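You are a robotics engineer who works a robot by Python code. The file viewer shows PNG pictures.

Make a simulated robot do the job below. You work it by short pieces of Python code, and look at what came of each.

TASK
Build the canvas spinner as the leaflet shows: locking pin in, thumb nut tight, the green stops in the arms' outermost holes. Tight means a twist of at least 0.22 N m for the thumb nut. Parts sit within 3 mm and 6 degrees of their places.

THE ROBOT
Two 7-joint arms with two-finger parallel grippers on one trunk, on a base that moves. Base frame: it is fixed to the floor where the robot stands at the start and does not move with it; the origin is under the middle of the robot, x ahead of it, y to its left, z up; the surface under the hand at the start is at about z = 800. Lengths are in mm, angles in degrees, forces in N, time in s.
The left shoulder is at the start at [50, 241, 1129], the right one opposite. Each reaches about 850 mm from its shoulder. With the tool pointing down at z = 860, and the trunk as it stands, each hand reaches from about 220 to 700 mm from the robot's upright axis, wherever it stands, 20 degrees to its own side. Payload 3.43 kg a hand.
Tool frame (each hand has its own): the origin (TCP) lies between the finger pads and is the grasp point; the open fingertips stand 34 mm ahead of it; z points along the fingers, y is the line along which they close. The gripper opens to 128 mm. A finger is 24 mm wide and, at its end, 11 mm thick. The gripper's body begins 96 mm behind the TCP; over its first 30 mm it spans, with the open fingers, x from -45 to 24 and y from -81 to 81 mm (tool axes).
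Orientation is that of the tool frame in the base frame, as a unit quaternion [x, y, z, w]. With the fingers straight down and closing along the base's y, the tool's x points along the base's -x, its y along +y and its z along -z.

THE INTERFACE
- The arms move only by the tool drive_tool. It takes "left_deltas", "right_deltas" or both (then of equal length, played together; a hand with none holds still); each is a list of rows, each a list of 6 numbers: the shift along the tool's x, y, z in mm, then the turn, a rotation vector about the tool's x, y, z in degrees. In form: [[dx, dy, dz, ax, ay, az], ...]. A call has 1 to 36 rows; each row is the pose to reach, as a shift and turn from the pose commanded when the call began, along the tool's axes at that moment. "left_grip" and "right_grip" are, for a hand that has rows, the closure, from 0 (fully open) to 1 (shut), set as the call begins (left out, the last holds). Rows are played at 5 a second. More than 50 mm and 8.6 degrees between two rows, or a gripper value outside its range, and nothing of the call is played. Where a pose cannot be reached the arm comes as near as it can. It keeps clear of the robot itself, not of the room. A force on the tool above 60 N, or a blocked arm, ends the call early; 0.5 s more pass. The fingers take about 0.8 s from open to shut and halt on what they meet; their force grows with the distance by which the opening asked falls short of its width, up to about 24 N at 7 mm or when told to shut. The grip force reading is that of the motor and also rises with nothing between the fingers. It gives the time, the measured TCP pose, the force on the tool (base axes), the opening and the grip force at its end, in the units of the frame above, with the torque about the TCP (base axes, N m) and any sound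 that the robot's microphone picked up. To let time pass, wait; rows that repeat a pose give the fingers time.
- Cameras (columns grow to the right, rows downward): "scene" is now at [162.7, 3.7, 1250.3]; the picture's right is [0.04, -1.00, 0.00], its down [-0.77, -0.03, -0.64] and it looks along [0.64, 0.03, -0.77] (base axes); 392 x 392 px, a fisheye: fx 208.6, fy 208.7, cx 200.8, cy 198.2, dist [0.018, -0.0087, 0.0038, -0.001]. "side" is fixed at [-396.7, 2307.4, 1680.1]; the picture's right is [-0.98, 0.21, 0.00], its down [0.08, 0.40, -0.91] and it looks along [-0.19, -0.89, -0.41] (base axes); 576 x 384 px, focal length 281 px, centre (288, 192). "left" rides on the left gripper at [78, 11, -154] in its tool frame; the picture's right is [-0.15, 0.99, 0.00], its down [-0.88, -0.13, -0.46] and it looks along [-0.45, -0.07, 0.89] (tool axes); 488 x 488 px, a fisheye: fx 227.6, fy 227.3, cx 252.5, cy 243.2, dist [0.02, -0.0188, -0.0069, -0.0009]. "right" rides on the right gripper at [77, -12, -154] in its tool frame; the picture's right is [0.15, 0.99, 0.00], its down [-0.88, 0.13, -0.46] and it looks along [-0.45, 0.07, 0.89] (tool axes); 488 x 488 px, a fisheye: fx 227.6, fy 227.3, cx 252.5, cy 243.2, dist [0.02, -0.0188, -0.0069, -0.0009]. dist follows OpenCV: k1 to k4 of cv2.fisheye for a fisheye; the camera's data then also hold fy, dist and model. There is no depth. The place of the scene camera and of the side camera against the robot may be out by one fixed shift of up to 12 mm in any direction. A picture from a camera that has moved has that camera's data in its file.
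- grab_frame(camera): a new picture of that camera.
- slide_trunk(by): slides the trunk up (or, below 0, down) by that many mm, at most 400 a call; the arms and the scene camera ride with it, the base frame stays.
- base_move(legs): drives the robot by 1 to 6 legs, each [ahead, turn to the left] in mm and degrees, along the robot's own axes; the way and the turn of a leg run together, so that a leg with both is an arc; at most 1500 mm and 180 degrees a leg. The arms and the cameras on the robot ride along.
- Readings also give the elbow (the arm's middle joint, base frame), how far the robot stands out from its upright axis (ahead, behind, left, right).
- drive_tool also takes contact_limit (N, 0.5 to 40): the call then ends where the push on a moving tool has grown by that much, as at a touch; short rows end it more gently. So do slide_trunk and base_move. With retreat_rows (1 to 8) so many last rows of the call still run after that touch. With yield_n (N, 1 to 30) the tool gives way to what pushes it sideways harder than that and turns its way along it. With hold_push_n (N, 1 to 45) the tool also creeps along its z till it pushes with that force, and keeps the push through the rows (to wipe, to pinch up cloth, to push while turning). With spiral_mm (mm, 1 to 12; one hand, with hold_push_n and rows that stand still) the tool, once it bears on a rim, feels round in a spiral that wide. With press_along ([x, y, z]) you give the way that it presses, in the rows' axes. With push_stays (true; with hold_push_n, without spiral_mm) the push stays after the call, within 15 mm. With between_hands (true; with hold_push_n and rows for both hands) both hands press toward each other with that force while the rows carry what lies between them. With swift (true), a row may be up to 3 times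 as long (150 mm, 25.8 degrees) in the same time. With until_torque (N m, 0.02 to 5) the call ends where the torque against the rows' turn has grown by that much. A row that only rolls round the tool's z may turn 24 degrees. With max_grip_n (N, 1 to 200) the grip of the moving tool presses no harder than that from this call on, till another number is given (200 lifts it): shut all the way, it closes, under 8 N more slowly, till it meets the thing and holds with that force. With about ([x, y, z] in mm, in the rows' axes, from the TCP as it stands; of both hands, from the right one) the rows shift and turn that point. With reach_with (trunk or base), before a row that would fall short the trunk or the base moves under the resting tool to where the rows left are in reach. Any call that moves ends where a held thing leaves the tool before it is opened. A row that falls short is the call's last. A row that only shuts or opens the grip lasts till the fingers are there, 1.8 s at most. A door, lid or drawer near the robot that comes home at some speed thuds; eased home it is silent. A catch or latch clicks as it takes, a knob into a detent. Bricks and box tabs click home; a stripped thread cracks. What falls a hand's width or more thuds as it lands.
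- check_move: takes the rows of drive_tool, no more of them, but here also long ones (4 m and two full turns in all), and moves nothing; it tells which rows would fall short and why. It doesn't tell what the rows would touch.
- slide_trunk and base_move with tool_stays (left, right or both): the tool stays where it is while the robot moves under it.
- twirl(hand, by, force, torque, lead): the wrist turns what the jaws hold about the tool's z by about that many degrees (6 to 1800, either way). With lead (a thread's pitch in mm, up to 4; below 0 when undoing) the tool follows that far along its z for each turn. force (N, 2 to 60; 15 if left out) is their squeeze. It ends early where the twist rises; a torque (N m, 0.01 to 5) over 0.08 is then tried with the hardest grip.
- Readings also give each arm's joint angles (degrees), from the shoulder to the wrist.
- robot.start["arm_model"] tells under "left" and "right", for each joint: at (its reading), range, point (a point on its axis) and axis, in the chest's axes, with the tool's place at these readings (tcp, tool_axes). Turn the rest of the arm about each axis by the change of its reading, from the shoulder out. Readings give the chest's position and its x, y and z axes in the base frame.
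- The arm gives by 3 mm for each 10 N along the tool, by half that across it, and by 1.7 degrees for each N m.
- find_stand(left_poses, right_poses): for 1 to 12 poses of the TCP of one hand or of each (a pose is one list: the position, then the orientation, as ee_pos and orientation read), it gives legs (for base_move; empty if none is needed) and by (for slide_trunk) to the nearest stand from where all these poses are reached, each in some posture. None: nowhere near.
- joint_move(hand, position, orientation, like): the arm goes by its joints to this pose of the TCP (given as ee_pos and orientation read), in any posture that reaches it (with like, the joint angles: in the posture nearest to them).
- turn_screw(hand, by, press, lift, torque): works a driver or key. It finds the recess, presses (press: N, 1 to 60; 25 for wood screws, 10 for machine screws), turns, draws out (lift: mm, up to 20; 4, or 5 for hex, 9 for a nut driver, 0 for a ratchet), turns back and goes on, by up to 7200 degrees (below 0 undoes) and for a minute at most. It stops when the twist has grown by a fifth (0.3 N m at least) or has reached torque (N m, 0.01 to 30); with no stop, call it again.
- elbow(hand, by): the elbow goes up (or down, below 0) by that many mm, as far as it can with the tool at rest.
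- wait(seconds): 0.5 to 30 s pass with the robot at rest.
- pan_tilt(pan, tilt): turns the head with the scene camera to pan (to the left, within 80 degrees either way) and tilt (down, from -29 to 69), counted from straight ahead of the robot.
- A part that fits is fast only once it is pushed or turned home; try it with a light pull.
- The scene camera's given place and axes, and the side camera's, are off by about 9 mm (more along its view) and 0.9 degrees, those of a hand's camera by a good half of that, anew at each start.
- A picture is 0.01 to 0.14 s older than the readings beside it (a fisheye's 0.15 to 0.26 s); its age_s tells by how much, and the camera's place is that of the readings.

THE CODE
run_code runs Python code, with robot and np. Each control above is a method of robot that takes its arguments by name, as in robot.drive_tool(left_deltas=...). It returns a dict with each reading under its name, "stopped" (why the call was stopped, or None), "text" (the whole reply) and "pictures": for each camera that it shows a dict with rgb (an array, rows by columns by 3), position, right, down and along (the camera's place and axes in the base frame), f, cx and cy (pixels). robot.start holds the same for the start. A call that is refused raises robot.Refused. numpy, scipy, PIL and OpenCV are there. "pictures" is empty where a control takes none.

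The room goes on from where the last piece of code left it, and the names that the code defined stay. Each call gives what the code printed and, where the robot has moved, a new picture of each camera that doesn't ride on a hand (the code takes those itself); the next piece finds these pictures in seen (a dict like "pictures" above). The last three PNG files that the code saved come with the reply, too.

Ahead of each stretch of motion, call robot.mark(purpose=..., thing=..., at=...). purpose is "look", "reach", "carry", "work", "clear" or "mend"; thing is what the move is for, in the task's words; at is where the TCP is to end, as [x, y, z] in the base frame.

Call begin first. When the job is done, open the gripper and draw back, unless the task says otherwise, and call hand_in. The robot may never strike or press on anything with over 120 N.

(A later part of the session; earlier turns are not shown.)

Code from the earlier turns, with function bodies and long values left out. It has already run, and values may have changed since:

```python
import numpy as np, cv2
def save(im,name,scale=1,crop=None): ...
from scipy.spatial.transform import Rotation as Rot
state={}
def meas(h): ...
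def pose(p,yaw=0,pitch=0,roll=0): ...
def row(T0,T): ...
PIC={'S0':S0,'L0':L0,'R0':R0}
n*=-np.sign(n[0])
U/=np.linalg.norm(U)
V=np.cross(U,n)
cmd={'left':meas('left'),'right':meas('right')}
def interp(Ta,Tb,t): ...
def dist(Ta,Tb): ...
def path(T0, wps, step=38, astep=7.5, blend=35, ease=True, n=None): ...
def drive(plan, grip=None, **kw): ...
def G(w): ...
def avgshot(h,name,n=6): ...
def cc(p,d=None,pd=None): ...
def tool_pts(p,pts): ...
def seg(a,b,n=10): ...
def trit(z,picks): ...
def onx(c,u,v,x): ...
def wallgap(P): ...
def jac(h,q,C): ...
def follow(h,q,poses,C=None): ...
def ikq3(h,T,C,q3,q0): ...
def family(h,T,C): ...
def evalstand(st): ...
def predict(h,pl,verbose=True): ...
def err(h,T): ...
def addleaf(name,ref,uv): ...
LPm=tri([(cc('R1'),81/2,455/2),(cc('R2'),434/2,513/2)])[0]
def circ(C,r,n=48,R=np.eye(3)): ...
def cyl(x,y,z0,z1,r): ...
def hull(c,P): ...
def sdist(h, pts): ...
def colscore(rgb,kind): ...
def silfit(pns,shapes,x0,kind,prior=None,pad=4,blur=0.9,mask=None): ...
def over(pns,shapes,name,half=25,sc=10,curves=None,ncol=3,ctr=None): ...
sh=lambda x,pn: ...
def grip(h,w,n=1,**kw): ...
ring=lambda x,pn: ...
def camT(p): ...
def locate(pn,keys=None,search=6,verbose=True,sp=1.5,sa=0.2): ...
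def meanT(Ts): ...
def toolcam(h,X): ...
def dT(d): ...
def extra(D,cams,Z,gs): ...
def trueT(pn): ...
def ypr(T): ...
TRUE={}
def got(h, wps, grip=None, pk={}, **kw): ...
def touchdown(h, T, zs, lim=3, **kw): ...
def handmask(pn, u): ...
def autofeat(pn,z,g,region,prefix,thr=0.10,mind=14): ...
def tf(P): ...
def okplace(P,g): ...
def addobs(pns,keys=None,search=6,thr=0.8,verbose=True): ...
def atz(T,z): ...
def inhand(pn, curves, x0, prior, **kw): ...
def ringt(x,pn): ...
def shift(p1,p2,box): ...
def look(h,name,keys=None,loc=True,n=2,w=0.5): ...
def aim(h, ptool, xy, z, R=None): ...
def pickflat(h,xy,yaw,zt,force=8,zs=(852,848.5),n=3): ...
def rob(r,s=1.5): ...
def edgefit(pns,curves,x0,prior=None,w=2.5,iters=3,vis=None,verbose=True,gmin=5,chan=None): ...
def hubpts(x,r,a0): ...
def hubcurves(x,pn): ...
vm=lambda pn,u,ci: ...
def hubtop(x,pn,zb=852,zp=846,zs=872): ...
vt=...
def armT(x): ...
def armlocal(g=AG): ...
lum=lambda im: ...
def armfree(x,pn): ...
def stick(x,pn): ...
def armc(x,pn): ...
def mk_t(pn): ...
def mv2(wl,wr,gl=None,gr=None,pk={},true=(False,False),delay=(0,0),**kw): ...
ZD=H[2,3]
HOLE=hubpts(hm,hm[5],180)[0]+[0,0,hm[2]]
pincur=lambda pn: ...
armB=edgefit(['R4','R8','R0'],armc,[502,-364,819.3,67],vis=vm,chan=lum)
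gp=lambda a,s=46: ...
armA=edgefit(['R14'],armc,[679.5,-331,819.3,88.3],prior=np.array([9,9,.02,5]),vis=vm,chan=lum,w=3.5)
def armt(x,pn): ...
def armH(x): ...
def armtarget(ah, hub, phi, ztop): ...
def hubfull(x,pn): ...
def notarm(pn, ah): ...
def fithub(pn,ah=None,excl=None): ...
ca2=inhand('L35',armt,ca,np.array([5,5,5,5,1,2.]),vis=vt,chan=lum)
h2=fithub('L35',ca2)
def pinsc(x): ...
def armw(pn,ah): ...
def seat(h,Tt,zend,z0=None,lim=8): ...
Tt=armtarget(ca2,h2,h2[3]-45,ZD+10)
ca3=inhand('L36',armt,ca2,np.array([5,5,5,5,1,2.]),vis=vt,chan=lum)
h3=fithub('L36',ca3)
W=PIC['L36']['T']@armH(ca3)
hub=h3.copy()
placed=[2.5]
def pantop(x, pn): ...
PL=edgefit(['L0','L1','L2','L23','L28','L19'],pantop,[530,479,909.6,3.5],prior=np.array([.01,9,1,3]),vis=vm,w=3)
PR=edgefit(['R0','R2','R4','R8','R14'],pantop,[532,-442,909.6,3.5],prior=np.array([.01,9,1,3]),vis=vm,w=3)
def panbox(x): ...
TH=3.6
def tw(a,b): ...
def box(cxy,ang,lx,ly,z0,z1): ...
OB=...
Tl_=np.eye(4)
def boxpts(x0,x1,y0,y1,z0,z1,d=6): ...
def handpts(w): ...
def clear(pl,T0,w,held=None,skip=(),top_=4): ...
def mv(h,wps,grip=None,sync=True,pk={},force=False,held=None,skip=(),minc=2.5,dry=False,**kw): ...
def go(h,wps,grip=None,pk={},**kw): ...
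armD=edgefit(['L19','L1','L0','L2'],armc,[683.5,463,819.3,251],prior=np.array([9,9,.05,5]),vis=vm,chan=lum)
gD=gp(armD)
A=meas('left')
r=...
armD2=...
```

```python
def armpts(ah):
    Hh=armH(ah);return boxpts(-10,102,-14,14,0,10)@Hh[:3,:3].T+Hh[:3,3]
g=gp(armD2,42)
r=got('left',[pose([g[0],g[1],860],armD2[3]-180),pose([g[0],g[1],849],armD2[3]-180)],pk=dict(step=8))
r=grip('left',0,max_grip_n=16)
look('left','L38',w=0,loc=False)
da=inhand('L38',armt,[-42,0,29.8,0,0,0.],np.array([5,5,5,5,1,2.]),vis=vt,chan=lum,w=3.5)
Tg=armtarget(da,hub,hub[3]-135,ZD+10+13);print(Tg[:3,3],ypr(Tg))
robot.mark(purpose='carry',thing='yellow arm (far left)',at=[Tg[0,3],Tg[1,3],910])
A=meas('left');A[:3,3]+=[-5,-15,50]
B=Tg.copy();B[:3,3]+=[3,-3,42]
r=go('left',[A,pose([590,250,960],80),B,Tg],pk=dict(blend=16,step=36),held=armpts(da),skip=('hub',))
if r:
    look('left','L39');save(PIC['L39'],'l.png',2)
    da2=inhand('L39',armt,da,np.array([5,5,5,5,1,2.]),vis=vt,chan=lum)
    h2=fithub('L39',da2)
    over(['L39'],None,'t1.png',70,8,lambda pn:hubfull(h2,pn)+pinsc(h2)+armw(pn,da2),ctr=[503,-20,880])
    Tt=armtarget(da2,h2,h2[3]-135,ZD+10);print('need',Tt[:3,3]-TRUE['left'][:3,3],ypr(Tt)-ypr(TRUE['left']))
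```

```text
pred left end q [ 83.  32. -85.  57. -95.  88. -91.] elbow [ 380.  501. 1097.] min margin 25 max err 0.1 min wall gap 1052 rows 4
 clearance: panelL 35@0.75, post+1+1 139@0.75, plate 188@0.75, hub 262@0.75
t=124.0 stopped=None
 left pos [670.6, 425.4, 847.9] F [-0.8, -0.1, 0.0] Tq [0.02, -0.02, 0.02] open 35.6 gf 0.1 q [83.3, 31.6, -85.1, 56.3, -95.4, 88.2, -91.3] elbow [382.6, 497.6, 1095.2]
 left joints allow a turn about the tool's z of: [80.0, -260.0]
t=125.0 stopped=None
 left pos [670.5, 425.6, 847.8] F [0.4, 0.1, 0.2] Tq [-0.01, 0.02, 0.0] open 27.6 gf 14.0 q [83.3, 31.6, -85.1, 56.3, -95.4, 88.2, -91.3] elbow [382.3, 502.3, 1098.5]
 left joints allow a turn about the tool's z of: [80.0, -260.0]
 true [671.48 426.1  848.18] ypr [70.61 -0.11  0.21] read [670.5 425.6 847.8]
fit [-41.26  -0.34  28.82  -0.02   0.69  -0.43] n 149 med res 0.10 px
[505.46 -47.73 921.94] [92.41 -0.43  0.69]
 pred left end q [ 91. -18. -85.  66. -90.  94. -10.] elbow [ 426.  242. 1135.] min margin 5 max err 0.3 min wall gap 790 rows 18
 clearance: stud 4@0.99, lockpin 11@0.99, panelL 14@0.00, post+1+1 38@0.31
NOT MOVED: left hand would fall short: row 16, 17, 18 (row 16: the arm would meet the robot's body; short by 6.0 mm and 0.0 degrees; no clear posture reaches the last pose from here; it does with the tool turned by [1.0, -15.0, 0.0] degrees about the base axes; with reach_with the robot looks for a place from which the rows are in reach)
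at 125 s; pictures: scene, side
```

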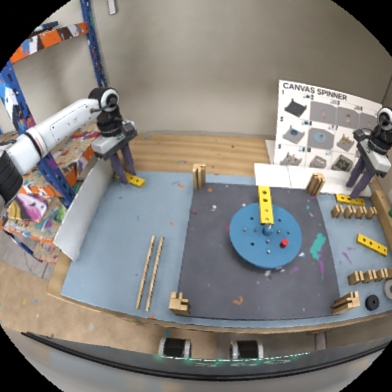

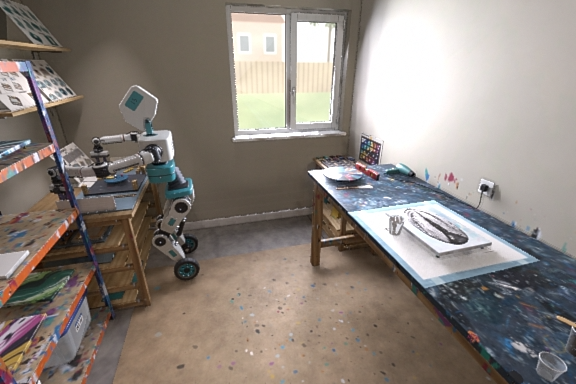

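```python
TRUE['right']=trueT('R14');gA=gp(armA,44)
robot.mark(purpose='reach',thing='yellow arm (far right)',at=[gA[0]-7,gA[1],848])
T=pose([gA[0],gA[1],0],armA[3]-180);cmd['right']=TRUE['right'].copy()
pl=[interp(cmd['right'],atz(T,864),0.5),atz(T,864),atz(T,859)];clear(pl+[atz(T,850)],cmd['right'],34)
drive({'right':pl},{'right':G(34)})
look('right','R15');a2=edgefit(['R15'],armc,armA,prior=np.array([9,9,.02,5]),vis=vm,chan=lum);gA=gp(a2,44);T=pose([gA[0],gA[1],0],a2[3]-180)
r=touchdown('right',T,[857,855.5,854.5,853.7,853,852.2,851.5,850.8],3)
look('right','R16',w=0);save(PIC['R16'],'r.png',6,(180,150,330,300))
```

```text
clearance: forkF2 10@0.75, forkF1 15@0.75, forkF3 34@0.75, forkF0 56@0.75
t=126.1 stopped=None
 right pos [679.1, -290.5, 859.8] F [0.3, 0.2, -0.6] Tq [0.0, -0.02, 0.01] open 33.8 gf 0.1 q [81.9, 56.7, -83.0, 71.4, -94.2, 88.5, -66.6] elbow [392.3, -380.1, 1102.4]
 right joints allow a turn about the tool's z of: [240.0, -100.0]
 wait: F [0.2, -0.9, -0.1] Tq [-0.01, 0.0, 0.01] open 33.8 gf 0.0 []
R15 n 6 med 0.05 max 0.14 delta [ 0.8   1.24 -0.52 -0.06  0.03 -0.05] true-read at tip [ 1.   -0.99  1.13]
 true [ 680.32 -290.63  859.29] ypr [-92.42  -0.18   0.33] read [ 679.3 -290.5  860. ]
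fit [ 678.5  -333.14  819.31   87.55] n 152 med res 0.10 px
 [right off target by 4.1 mm 0.3 deg]
t=128.3 stopped=stopped in row 6 (right hand): the force on the tool changed by as much as was asked; the commanded pose now lies on the row's line, as far along as the tool got
 right pos [679.6, -288.2, 854.7] F [-0.7, 1.1, 0.1] Tq [0.04, -0.03, 0.0] open 33.7 gf 0.0 q [81.5, 56.0, -83.2, 70.8, -94.2, 88.5, -66.6] elbow [395.0, -377.4, 1100.8]
 right joints allow a turn about the tool's z of: [240.0, -100.0]
 stopped in row 6 (right hand): the force on the tool changed by as much as was asked; the commanded pose now lies on the row's line, as far along as the tool got
R16 n 6 med 0.12 max 0.31 delta [ 1.   -0.1   0.85 -0.07  0.11  0.01] true-read at tip [ 1.48 -0.39 -0.72]
 true [ 680.83 -288.13  855.27] ypr [-92.39  -0.08  -0.18] read [ 679.6 -288.2  854.7]
at 128 s; pictures: scene, side, r.png
```

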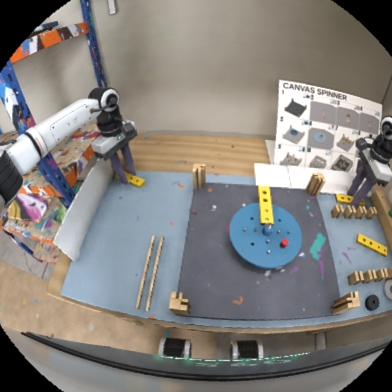

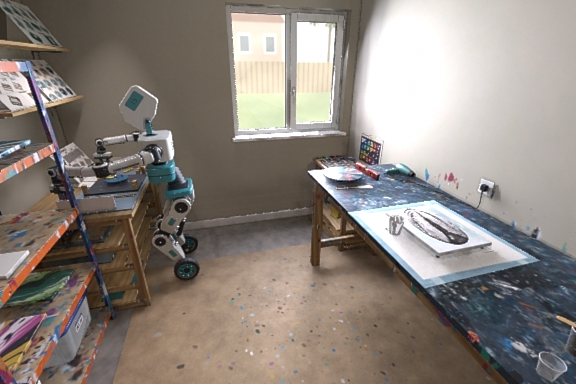

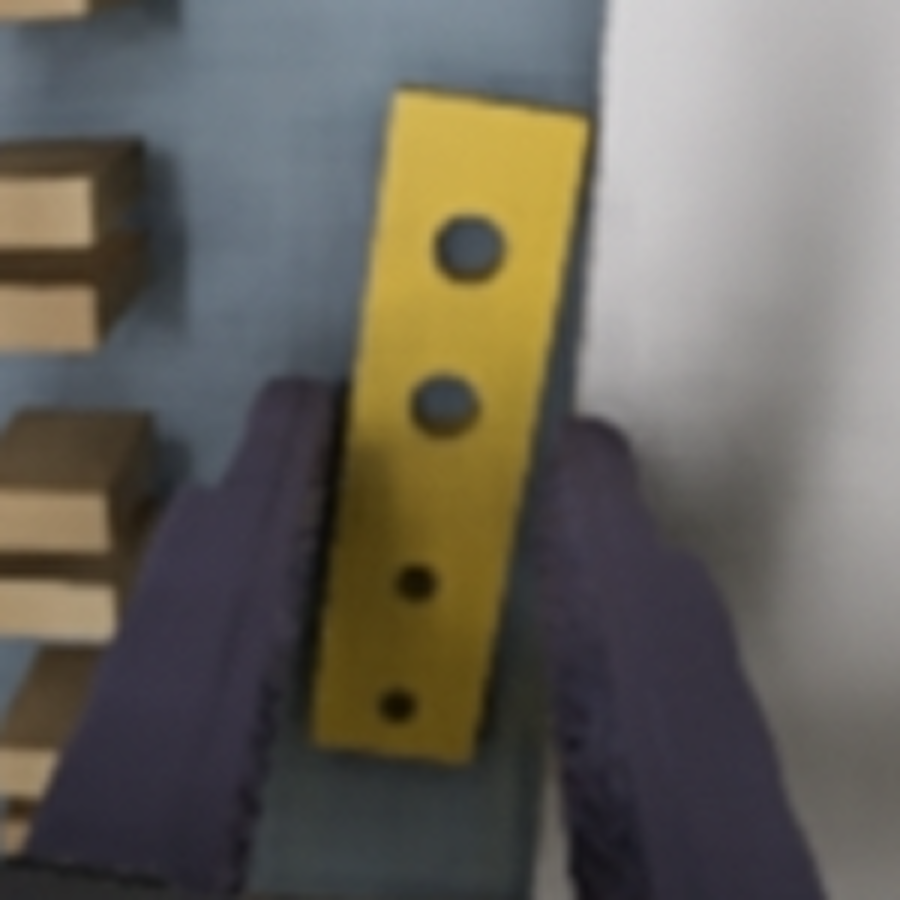

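```python
aa=inhand('R16',armt,[-44,0,35,0,0,0.],np.array([5,5,5,5,.2,.2]),vis=vt,chan=lum)
def yline(x,y0,y1,n=40):
    # line along the table's y axis: x at y=-235, z, angle
    ys=np.linspace(y0,y1,n);return np.c_[x[0]-(ys+235)*np.tan(np.radians(x[2])),ys,np.full(n,x[1])]
def seln(pn): return {'R14':(-165,-370),'R15':(-165,-370),'R16':(-165,-370),'S6':(-165,-225),'L35':(-165,-225),'L31':(-165,-225)}[pn]
ne=edgefit(['R14','R15','S6'],lambda x,pn:[yline(x,*seln(pn))],[699,817,3.6],vis=vm,prior=np.array([5,5,1.]))
fe=edgefit(['R14','R15','S6','R10'],lambda x,pn:[yline(x,-80,-320)],[800,828,3.6],vis=vm,prior=np.array([5,9,1.]),w=3.5)
print(np.hypot(fe[0]-ne[0],fe[1]-ne[1]))
over(['S6'],None,'t1.png',50,10,lambda pn:[yline(ne,-76,-395),yline(fe,-76,-395)])
over(['R14'],None,'t2.png',170,3,lambda pn:[yline(ne,-76,-395),yline(fe,-76,-395)])
```

```text
fit [-45.    -0.07  35.09   0.01   0.    -0.09] n 155 med res 0.09 px
fit [699.19 816.92   3.68] n 102 med res 0.17 px
fit [798.88 829.87   3.76] n 114 med res 0.12 px
100.52368734713686
at 128 s; pictures: t1.png, t2.png
```

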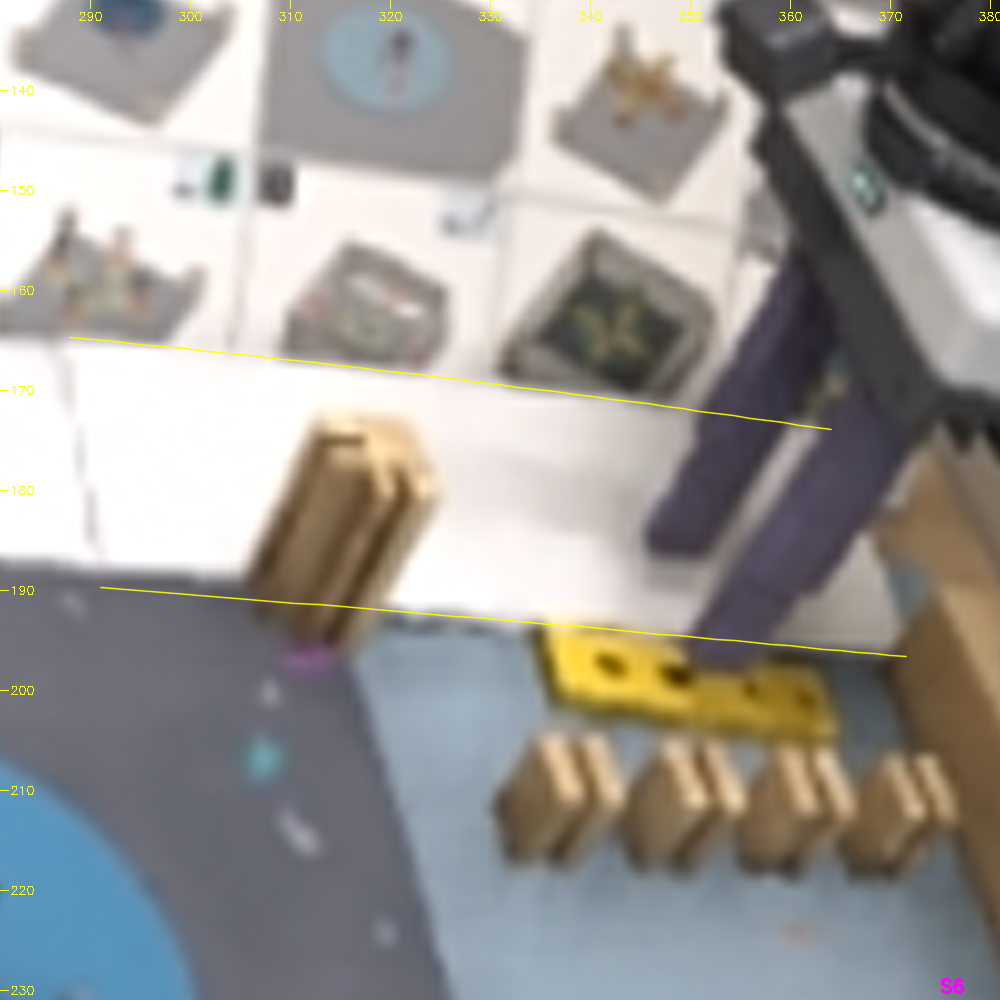

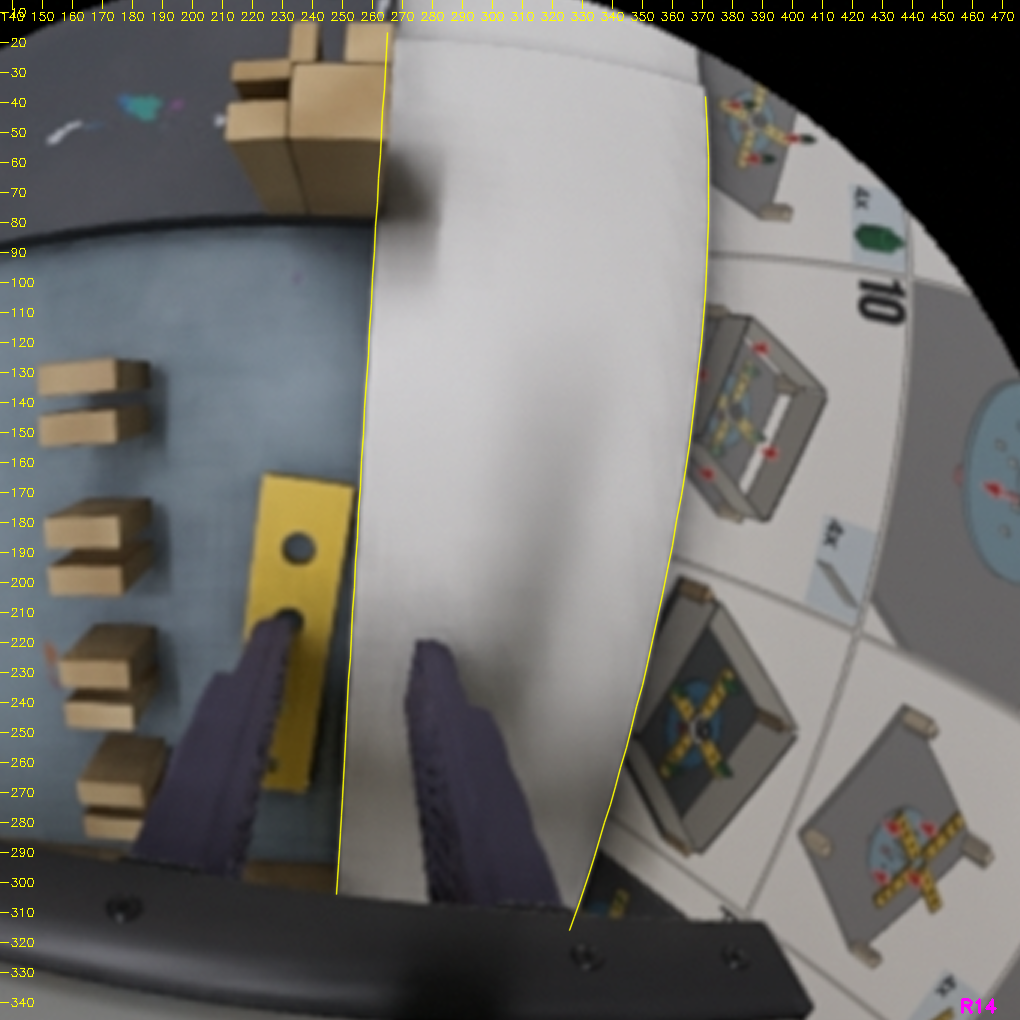

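```python
r=grip('right',0,max_grip_n=5)
if 26<r['right_opening']<29.5:
    cmd['right']=TRUE['right'].copy();z=TRUE['right'][2,3]
    T=pose([TRUE['right'][0,3]-7,TRUE['right'][1,3]-0.4,z-0.3],-88)
    clear([T,atz(T,848)],cmd['right'],28)
    drive({'right':[interp(cmd['right'],T,0.35),interp(cmd['right'],T,0.8),T]})
    r=drive({'right':[T,atz(T,z-2),atz(T,z-4),atz(T,z-6),atz(T,z-7.5)]},max_grip_n=1.5,contact_limit=14)
    r=grip('right',0,max_grip_n=16)
look('right','R17',w=0)
aa=inhand('R17',armt,aa-[0,0,5.5,0,0,0],np.array([5,5,5,5,1,2.]),vis=vt,chan=lum,w=3.5)
over(['R17t'],None,'t1.png',75,7,lambda pn:armt(aa,pn))
```

```text
t=129.2 stopped=None
 right pos [680.1, -288.4, 854.7] F [0.2, -0.7, -0.4] Tq [0.02, 0.0, -0.03] open 27.8 gf 6.5 q [81.6, 55.7, -83.3, 70.9, -94.6, 88.6, -66.2] elbow [399.0, -375.0, 1100.1]
 right joints allow a turn about the tool's z of: [240.0, -100.0]
 clearance: forkF2 7@0.50, forkF1 13@0.50, forkF3 31@0.50, forkF0 56@0.50
t=130.1 stopped=None
 right pos [673.3, -288.4, 855.1] F [0.5, 1.0, 1.2] Tq [-0.05, 0.0, -0.02] open 27.8 gf 6.2 q [81.3, 57.4, -83.3, 73.8, -94.7, 88.2, -69.3] elbow [387.0, -383.9, 1101.0]
 right joints allow a turn about the tool's z of: [240.0, -100.0]
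t=131.6 stopped=None
 right pos [673.1, -288.4, 848.6] F [-0.7, -0.5, 3.8] Tq [-0.01, -0.03, 0.01] open 27.9 gf 3.1 q [80.7, 57.3, -83.4, 73.6, -94.9, 87.5, -69.3] elbow [387.8, -384.7, 1097.6]
 right joints allow a turn about the tool's z of: [240.0, -100.0]
t=132.3 stopped=None
 right pos [673.6, -287.7, 848.8] F [0.1, -0.6, 3.3] Tq [0.0, -0.03, 0.04] open 27.6 gf 13.7 q [80.7, 57.4, -83.4, 73.7, -94.9, 87.5, -69.2] elbow [387.0, -381.6, 1098.2]
 right joints allow a turn about the tool's z of: [240.0, -100.0]
R17 n 6 med 0.17 max 0.33 delta [ 1.41  0.06 -0.36  0.03  0.04  0.07] true-read at tip [1.52 0.48 0.3 ]
 true [ 673.43 -288.04  848.73] ypr [-88.19   0.39   0.17] read [ 673.6 -287.7  848.8]
fit [-45.31   0.02  29.29   0.02  -0.     0.45] n 146 med res 0.10 px
at 132 s; pictures: scene, side, t1.png
```

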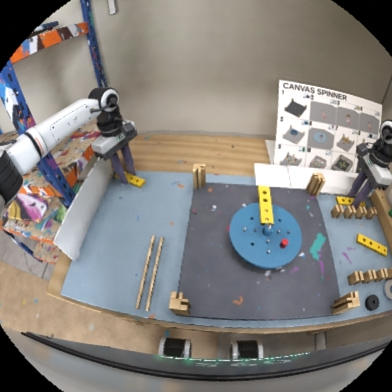

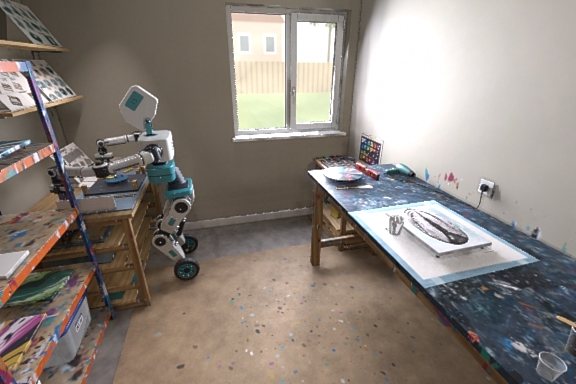

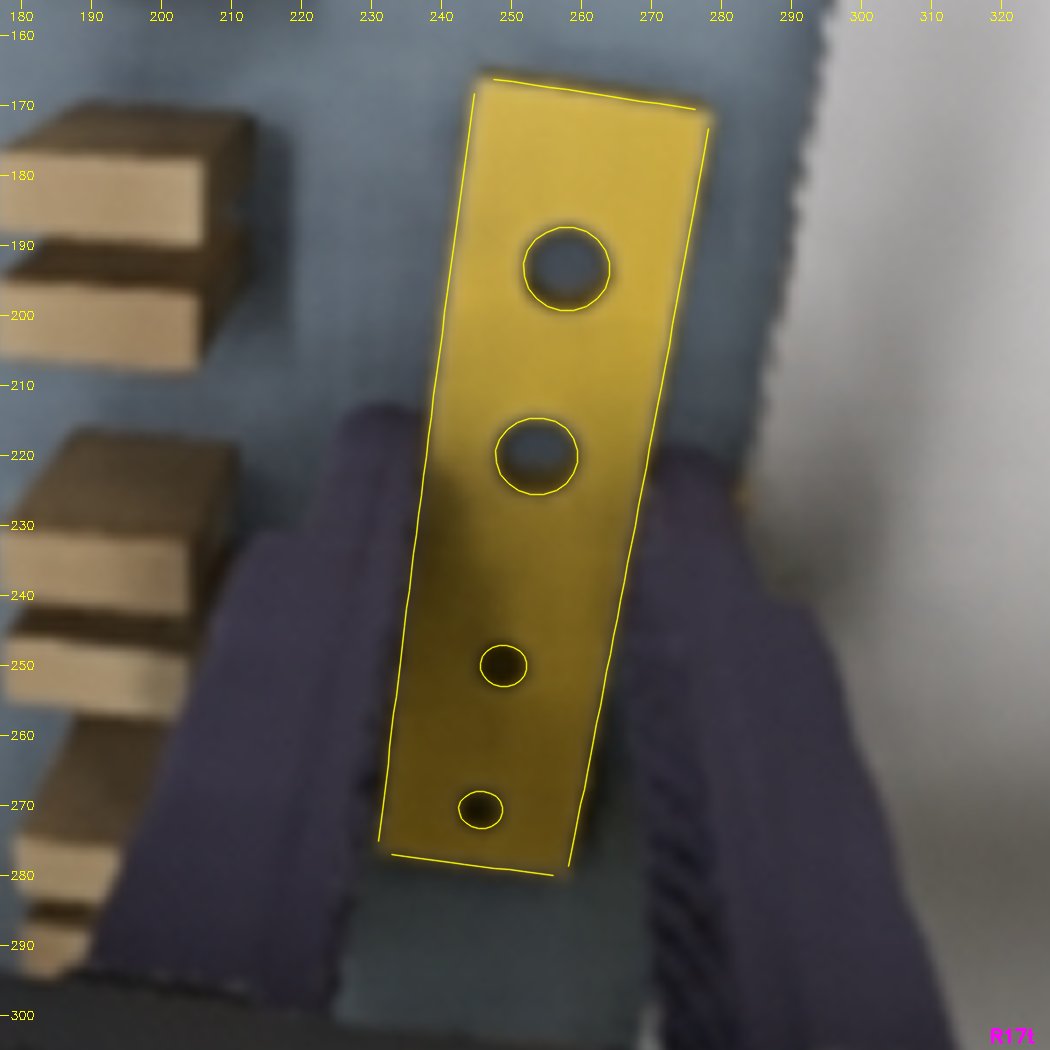

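```python
OB['armFar']=box([hub[0]+72,hub[1]+3],2.5,112,28,870,880)
Tg=armtarget(aa,hub,hub[3]+45,ZD+10+13);print(Tg[:3,3],ypr(Tg))
robot.mark(purpose='carry',thing='yellow arm (far right)',at=[Tg[0,3],Tg[1,3],910])
A=TRUE['right'].copy();A[2,3]=962
B=Tg.copy();B[:3,3]+=[0,4,42]
r=got('right',[A,B,Tg],pk=dict(blend=20,step=36),held=armpts(aa),skip=('hub',))
if r:
    look('right','R18');save(PIC['R18'],'r.png',2)
    aa2=inhand('R18',armt,aa,np.array([5,5,5,5,1,2.]),vis=vt,chan=lum)
    h2=fithub('R18',aa2)
    over(['R18'],None,'t1.png',70,8,lambda pn:hubfull(h2,pn)+pinsc(h2)+armw(pn,aa2),ctr=[503,55,880])
    Tt=armtarget(aa2,h2,h2[3]+45,ZD+10);print('need',Tt[:3,3]-TRUE['right'][:3,3],ypr(Tt)-ypr(TRUE['right']))
```

```text
[499.55  90.72 921.74] [-87.55   0.45  -0.  ]
 pred right end q [ 89.  19. -84. 104. -89.  97.  -1.] elbow [ 486. -206. 1125.] min margin 13 max err 0.3 min wall gap 166 rows 17
 clearance: armFar 4@0.99, stud 5@0.99, forkF2 11@0.00, forkF1 16@0.00
t=136.2 stopped=None
 right pos [498.1, 90.0, 922.1] F [0.0, 0.2, -0.6] Tq [0.04, 0.0, 0.04] open 27.4 gf 13.6 q [88.8, 20.1, -83.4, 105.1, -89.2, 96.4, -1.2] elbow [486.3, -210.2, 1126.8]
 right joints allow a turn about the tool's z of: [170.0, -170.0]
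 wait: F [0.0, 0.4, -1.2] Tq [-0.01, -0.04, 0.0] open 27.4 gf 13.2 []
R18 n 21 med 0.10 max 0.43 delta [ 1.64  0.05  0.32  0.01 -0.02 -0.03] true-read at tip [ 1.54  0.14 -0.28]
 true [497.46  89.9  922.05] ypr [-87.36   0.11  -0.33] read [497.9  90.  921.8]
fit [-44.8   -0.08  28.38   0.03   0.02   1.04] n 143 med res 0.15 px
fit [502.62  19.68 870.02  47.43] n 37 med res 0.12 px
need [  2.18   1.02 -14.69] [-0.17  0.93  0.35]
at 137 s; pictures: scene, side, r.png, t1.png
```

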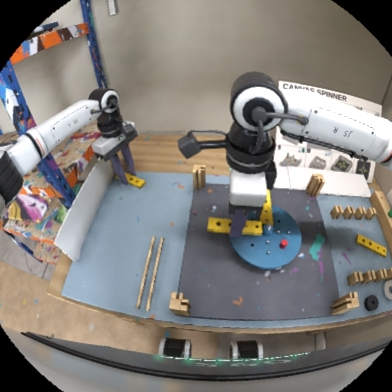

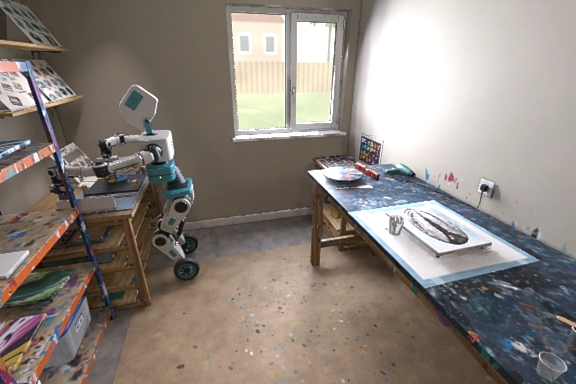

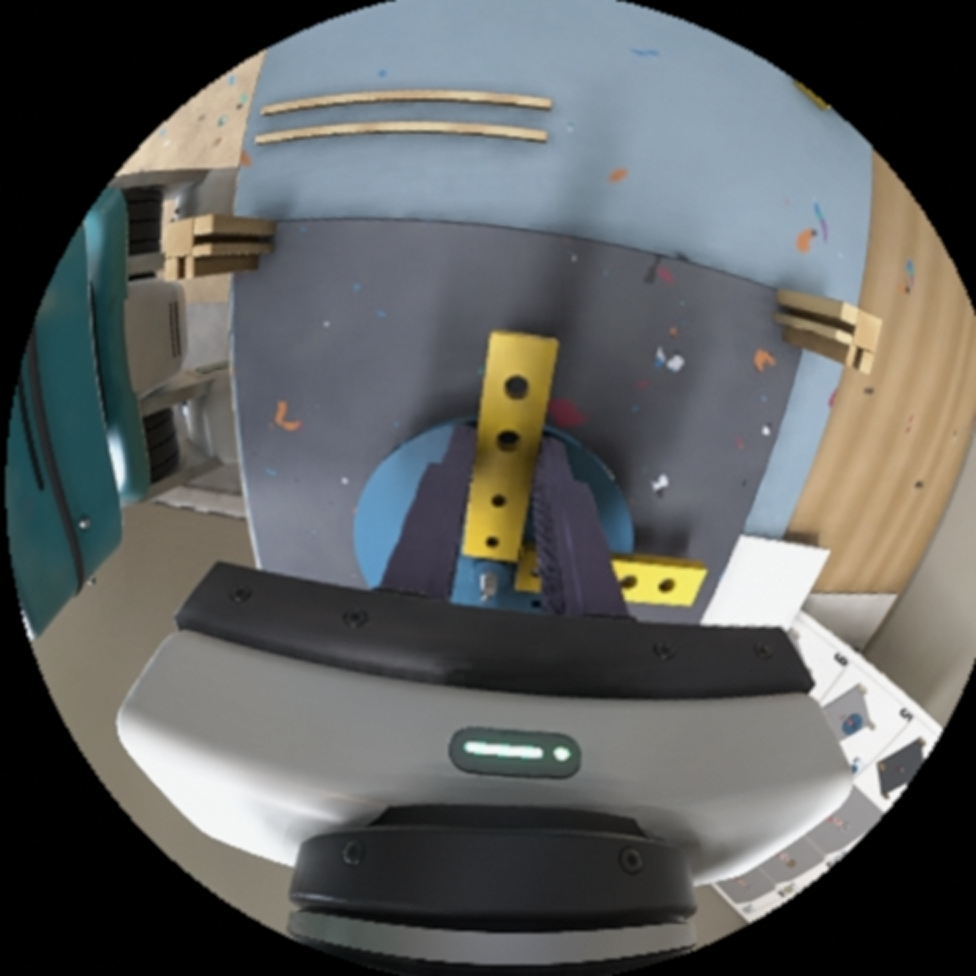

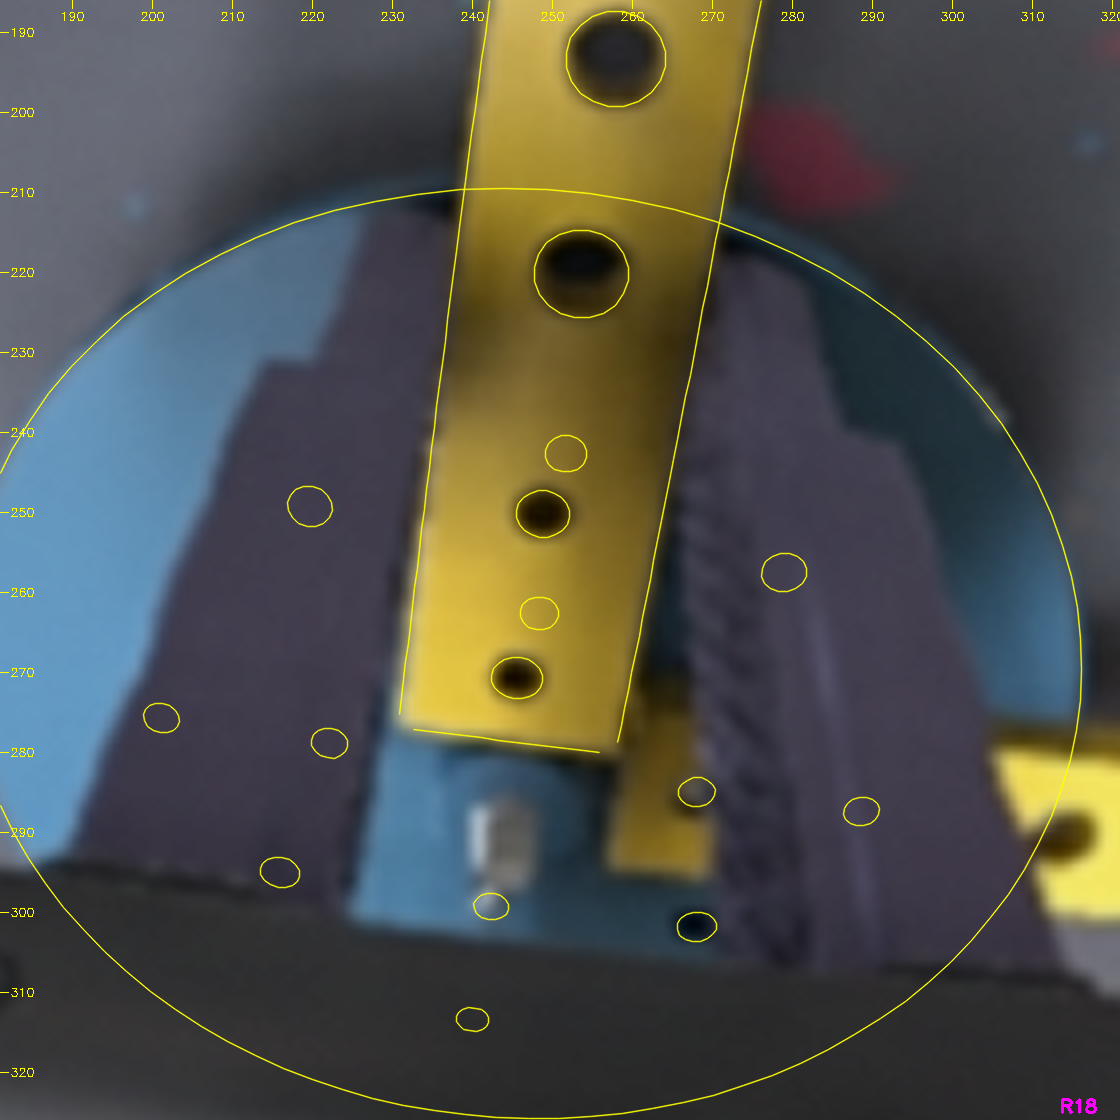

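```python
Tt=armtarget(aa,hub+[0,0.15,0,0],hub[3]+45,ZD+10);print('need',Tt[:3,3]-TRUE['right'][:3,3],ypr(Tt)-ypr(TRUE['right']))
r=seat('right',Tt,Tt[2,3],TRUE['right'][2,3]-0.8)
look('right','R19')
aa3=inhand('R19',armt,aa,np.array([5,5,5,5,.3,.3]),vis=vt,chan=lum)
W=PIC['R19']['T']@armH(aa3);print('arm top',W[:3,3],(W@[80,0,0,1])[:3],'dir',np.degrees(np.arctan2(W[1,0],W[0,0])))
over(['R19'],None,'t1.png',50,9,lambda pn:armw(pn,aa3)[:4],ctr=[501,55,880])
```

```text
need [  2.09   0.97 -13.31] [-0.18  0.34  0.33]
t=139.3 stopped=None
 right pos [500.4, 89.9, 907.2] F [-0.7, 0.2, 2.5] Tq [-0.11, 0.03, -0.03] open 27.4 gf 13.5 q [87.6, 19.7, -84.9, 104.8, -91.3, 95.5, -1.2] elbow [487.6, -205.0, 1117.9]
 right joints allow a turn about the tool's z of: [170.0, -170.0]
 wait: F [-1.0, 0.9, 2.8] Tq [-0.09, 0.05, -0.03] open 27.4 gf 13.1 []
R19 n 21 med 0.14 max 0.63 delta [ 1.84  0.39 -0.5   0.    0.02 -0.02] true-read at tip [1.88 0.27 0.61]
 true [500.2   90.24 907.35] ypr [-87.48   0.86   0.08] read [500.5  89.9 907.1]
fit [-44.69  -0.    27.73  -0.04   0.07   0.66] n 139 med res 0.15 px
arm top [502.22  45.19 880.29] [498.65 125.11 880.01] dir 92.56038809587601
at 140 s; pictures: scene, side, t1.png
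```

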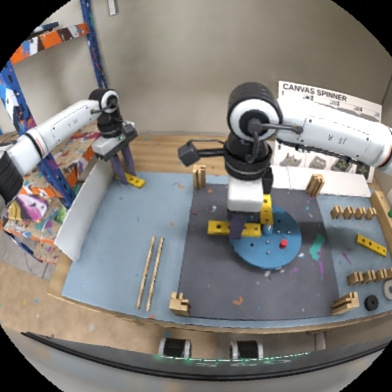

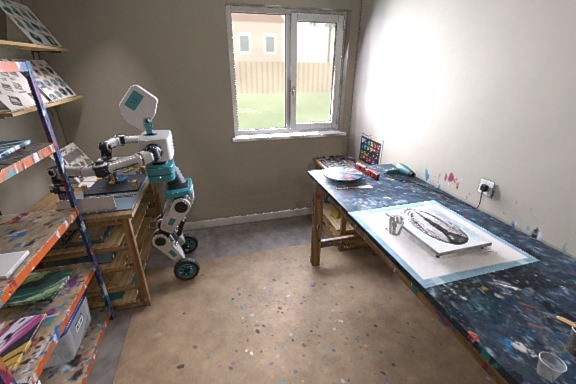

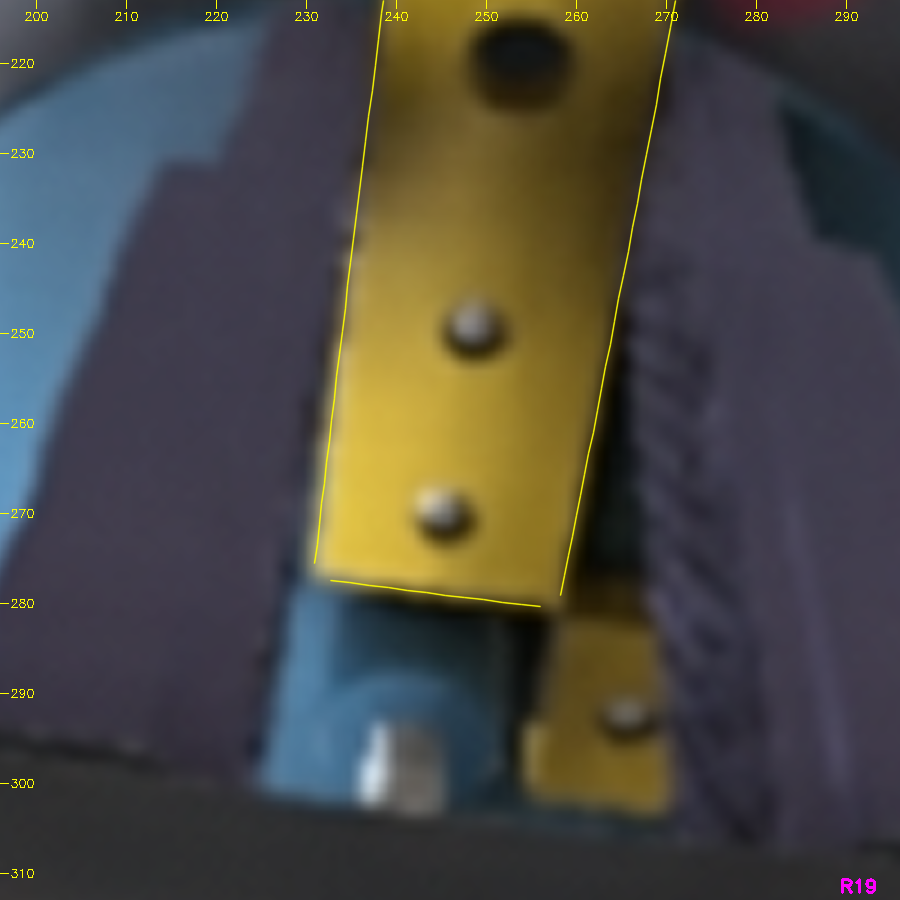

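```python
robot.mark(purpose='clear',thing='yellow arm (far right)',at=[500,90,955])
r=grip('right',36);placed.append(92.5)
OB['armLeft']=box([hub[0]-3,hub[1]+72],92.5,112,28,870,880)
gB=gp(armB,44)
robot.mark(purpose='reach',thing='yellow arm (near right)',at=[gB[0],gB[1],848])
A=meas('right');A[2,3]=958
r=go('right',[A,pose([510,-120,958],-98),pose([gB[0],gB[1]+12,912],armB[3]-180),pose([gB[0],gB[1],868],armB[3]-180)],pk=dict(blend=22),skip=('hub','armLeft'))
if r:
    look('right','R20');armB2=edgefit(['R20'],armc,armB,prior=np.array([9,9,.05,5]),vis=vm,chan=lum)
    save(PIC['R20'],'r.png',2)
    g=gp(armB2,44)
    r=got('right',[pose([g[0],g[1],860],armB2[3]-180),pose([g[0],g[1],848.5],armB2[3]-180)],pk=dict(step=8))
    r=grip('right',0,max_grip_n=16)
    look('right','R21',w=0)
    ba=inhand('R21',armt,[-44,0,29,0,0,0.],np.array([5,5,5,5,.3,.3]),vis=vt,chan=lum,w=3.5)
    over(['R21t'],None,'t1.png',75,6,lambda pn:armt(ba,pn))
```

```text
t=140.5 stopped=None
 right pos [500.7, 90.1, 907.6] F [-0.1, 0.7, -0.1] Tq [0.0, 0.0, 0.01] open 35.5 gf 0.1 q [87.6, 19.6, -85.0, 104.5, -91.3, 95.4, -1.4] elbow [487.6, -205.0, 1117.9]
 right joints allow a turn about the tool's z of: [170.0, -170.0]
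 pred right end q [ 79.  87. -83. 111. -92.  86. -36.] elbow [ 251. -457. 1126.] min margin 14 max err 0.3 min wall gap 103 rows 15
 clearance: stud 19@0.22, lockpin 33@0.29, armFar 42@0.21, rack 49@0.99
 [right off target by 4.8 mm 0.4 deg]
t=143.9 stopped=None
 right pos [517.0, -319.5, 864.8] F [-0.1, -0.2, 0.3] Tq [0.01, 0.02, 0.01] open 35.5 gf 0.1 q [74.3, 86.8, -79.0, 111.0, -92.1, 85.9, -36.3] elbow [250.4, -454.8, 1123.7]
 right joints allow a turn about the tool's z of: [200.0, -130.0]
 wait: F [0.1, 0.3, -0.4] Tq [0.01, -0.02, 0.03] open 35.5 gf 0.0 []
R20 n 9 med 0.27 max 0.44 delta [ 0.68  0.31 -0.15 -0.01  0.06  0.1 ] true-read at tip [ 0.83 -0.45  0.28]
 true [ 518.05 -320.08  866.05] ypr [-113.15   -0.24   -0.15] read [ 516.9 -319.2  865.1]
fit [ 501.73 -362.99  819.34   66.72] n 177 med res 0.11 px
 pred right end q [ 73.  86. -81. 110. -94.  83. -36.] elbow [ 252. -456. 1123.] min margin 30 max err 0.1 min wall gap 103 rows 4
 clearance: forkN2 46@0.75, rack 46@0.75, forkN3 51@0.75, stop1 56@0.75
t=145.5 stopped=None
 right pos [519.9, -322.4, 848.1] F [-0.2, -0.8, 0.4] Tq [0.03, -0.02, 0.0] open 35.5 gf 0.1 q [72.5, 86.4, -80.2, 110.2, -93.8, 83.3, -36.0] elbow [251.7, -453.9, 1122.2]
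 right joints allow a turn about the tool's z of: [200.0, -130.0]
t=146.6 stopped=None
 right pos [519.9, -322.5, 848.1] F [0.1, -0.1, 0.4] Tq [0.02, 0.02, -0.03] open 27.8 gf 14.2 q [72.4, 86.4, -80.2, 110.2, -93.9, 83.3, -36.0] elbow [251.7, -453.9, 1122.2]
 right joints allow a turn about the tool's z of: [200.0, -130.0]
R21 n 6 med 0.24 max 0.32 delta [ 0.33  1.14  0.53 -0.04  0.1  -0.08] true-read at tip [ 0.28 -1.53  0.11]
 true [ 519.73 -323.99  849.07] ypr [-113.64    0.26    0.16] read [ 519.9 -322.5  848.1]
fit [-42.73   0.09  29.35  -0.07  -0.1    0.02] n 147 med res 0.11 px
at 147 s; pictures: scene, side, r.png, t1.png
```

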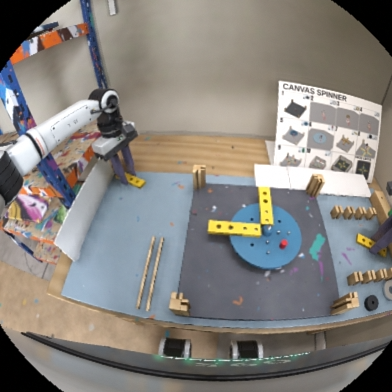

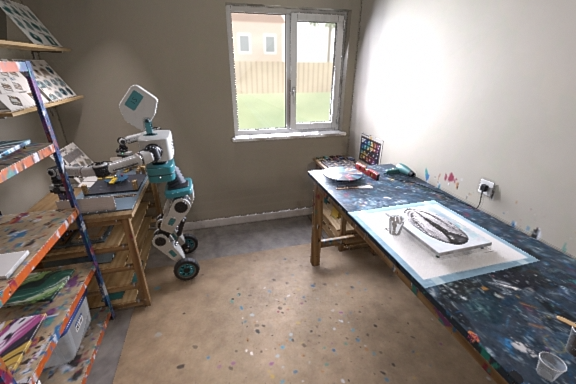

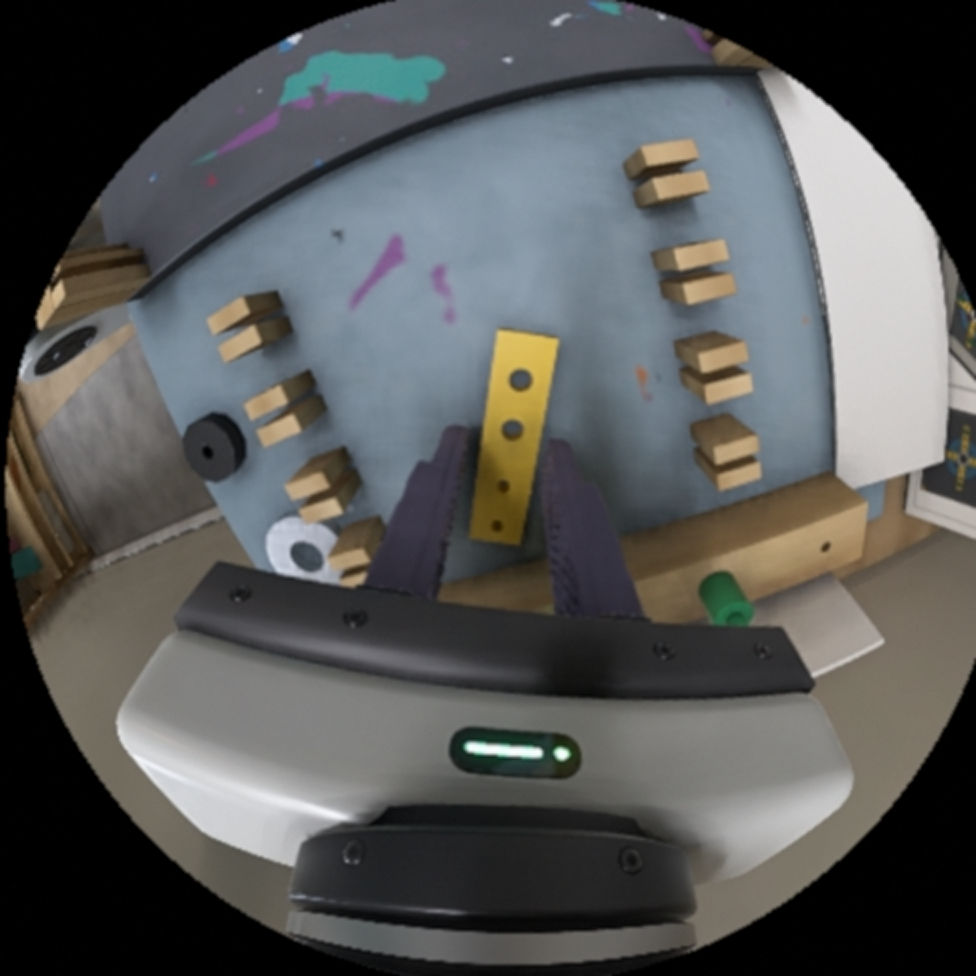

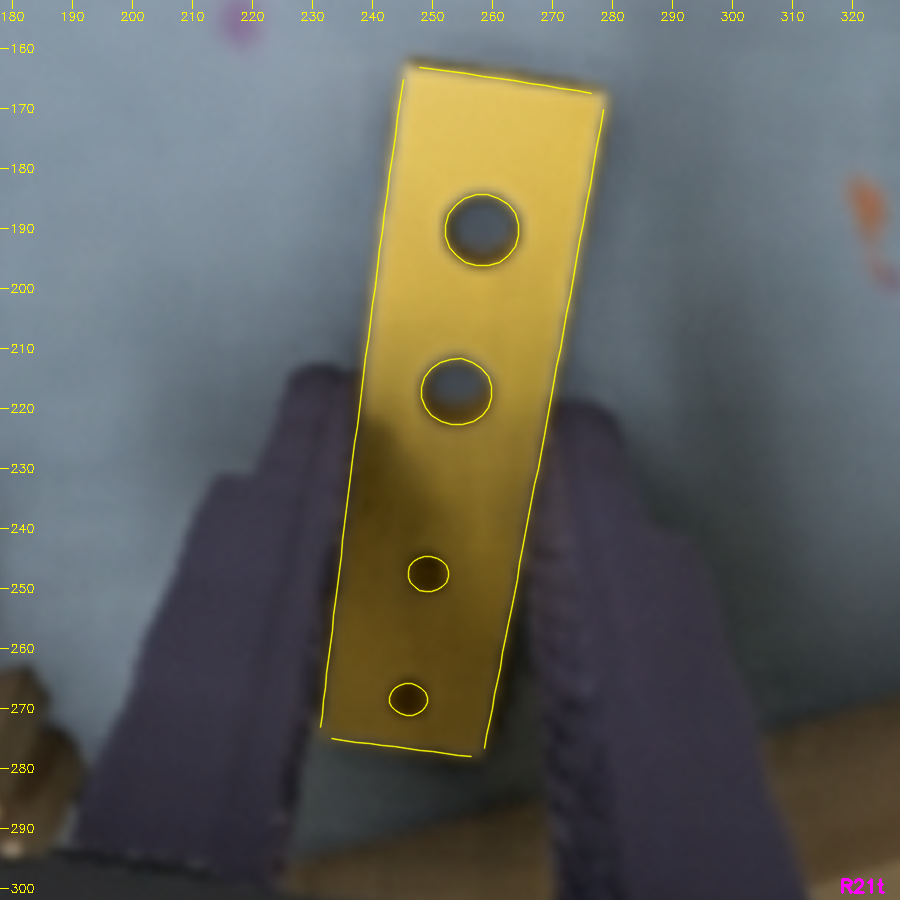

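```python
def placedarms(x,pn):
    out=[]
    for k in placed:
        a=x[3]-45+(k-2.5);out+=armc([x[0]+26*np.cos(np.radians(a)),x[1]+26*np.sin(np.radians(a)),x[2]+10,a],pn)
    return out
avgshot('scene','S7',3);locate('S7')
hs=edgefit(['S7'],placedarms,hub,prior=np.array([.5,.5,.5,3]),chan=lum)
hub[3]=(hs[3]+47.5)/2
Tg=armtarget(ba,hub,hub[3]+135,ZD+10+12);print(Tg[:3,3],ypr(Tg))
robot.mark(purpose='carry',thing='yellow arm (near right)',at=[Tg[0,3],Tg[1,3],910])
A=TRUE['right'].copy();A[2,3]=950;A[1,3]+=10
B=Tg.copy();B[:3,3]+=[-3,-3,38]
r=got('right',[A,pose([460,-110,960],-40),B,Tg],pk=dict(blend=18,step=36),held=armpts(ba),skip=('hub',))
if r:
    look('right','R22');save(PIC['R22'],'r.png',2)
    ba2=inhand('R22',armt,ba,np.array([5,5,.3,5,.1,.1]),vis=vt,chan=lum)
    h2=edgefit(['R22'],placedarms,hub,prior=np.array([.5,.5,.3,3]),chan=lum,vis=vm)
    over(['R22'],None,'t1.png',100,5,lambda pn:placedarms(h2,pn)+armw(pn,ba2),ctr=[473,20,880])
    Tt=armtarget(ba2,h2,h2[3]+135,ZD+10);print('need',Tt[:3,3]-TRUE['right'][:3,3],ypr(Tt)-ypr(TRUE['right']))
```

```text
S7 n 23 med 0.13 max 0.74 delta [-0.42  0.27  0.66 -0.01 -0.09  0.03] true-read at tip [ 0.03  1.21 -1.02]
fit [502.73  18.46 869.75  47.36] n 372 med res 0.16 px
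[433.94  16.35 921.15] [ 2.36  0.02 -0.1 ]
 pred right end q [ 83.  33. -77. 127. -90. 101. -83.] elbow [ 464. -277. 1101.] min margin 11 max err 0.0 min wall gap 103 rows 20
 clearance: armLeft 3@0.99, stud 4@0.99, lockpin 12@0.97, rack 19@0.00
t=151.0 stopped=None
 right pos [430.8, 16.8, 921.1] F [0.9, 0.0, 0.3] Tq [0.02, 0.01, 0.0] open 27.8 gf 14.0 q [86.0, 33.9, -79.4, 127.6, -87.5, 98.6, -82.6] elbow [465.7, -279.3, 1111.4]
 right joints allow a turn about the tool's z of: [250.0, -90.0]
 wait: F [0.0, -0.6, -0.4] Tq [-0.01, 0.0, -0.01] open 27.8 gf 14.1 []
R22 n 20 med 0.10 max 0.29 delta [-0.48 -0.2   0.28 -0.01 -0.01 -0.04] true-read at tip [ 0.07 -0.5  -0.33]
 true [431.89  15.34 922.07] ypr [ 2.55 -0.02  0.05] read [430.9  16.5 921.4]
fit [-42.46   0.18  28.81  -0.13  -0.11   0.09] n 142 med res 0.14 px
fit [502.71  18.21 869.83  47.42] n 94 med res 0.17 px
need [  2.38  -0.05 -13.52] [-0.26  0.11 -0.16]
at 152 s; pictures: scene, side, r.png, t1.png
```

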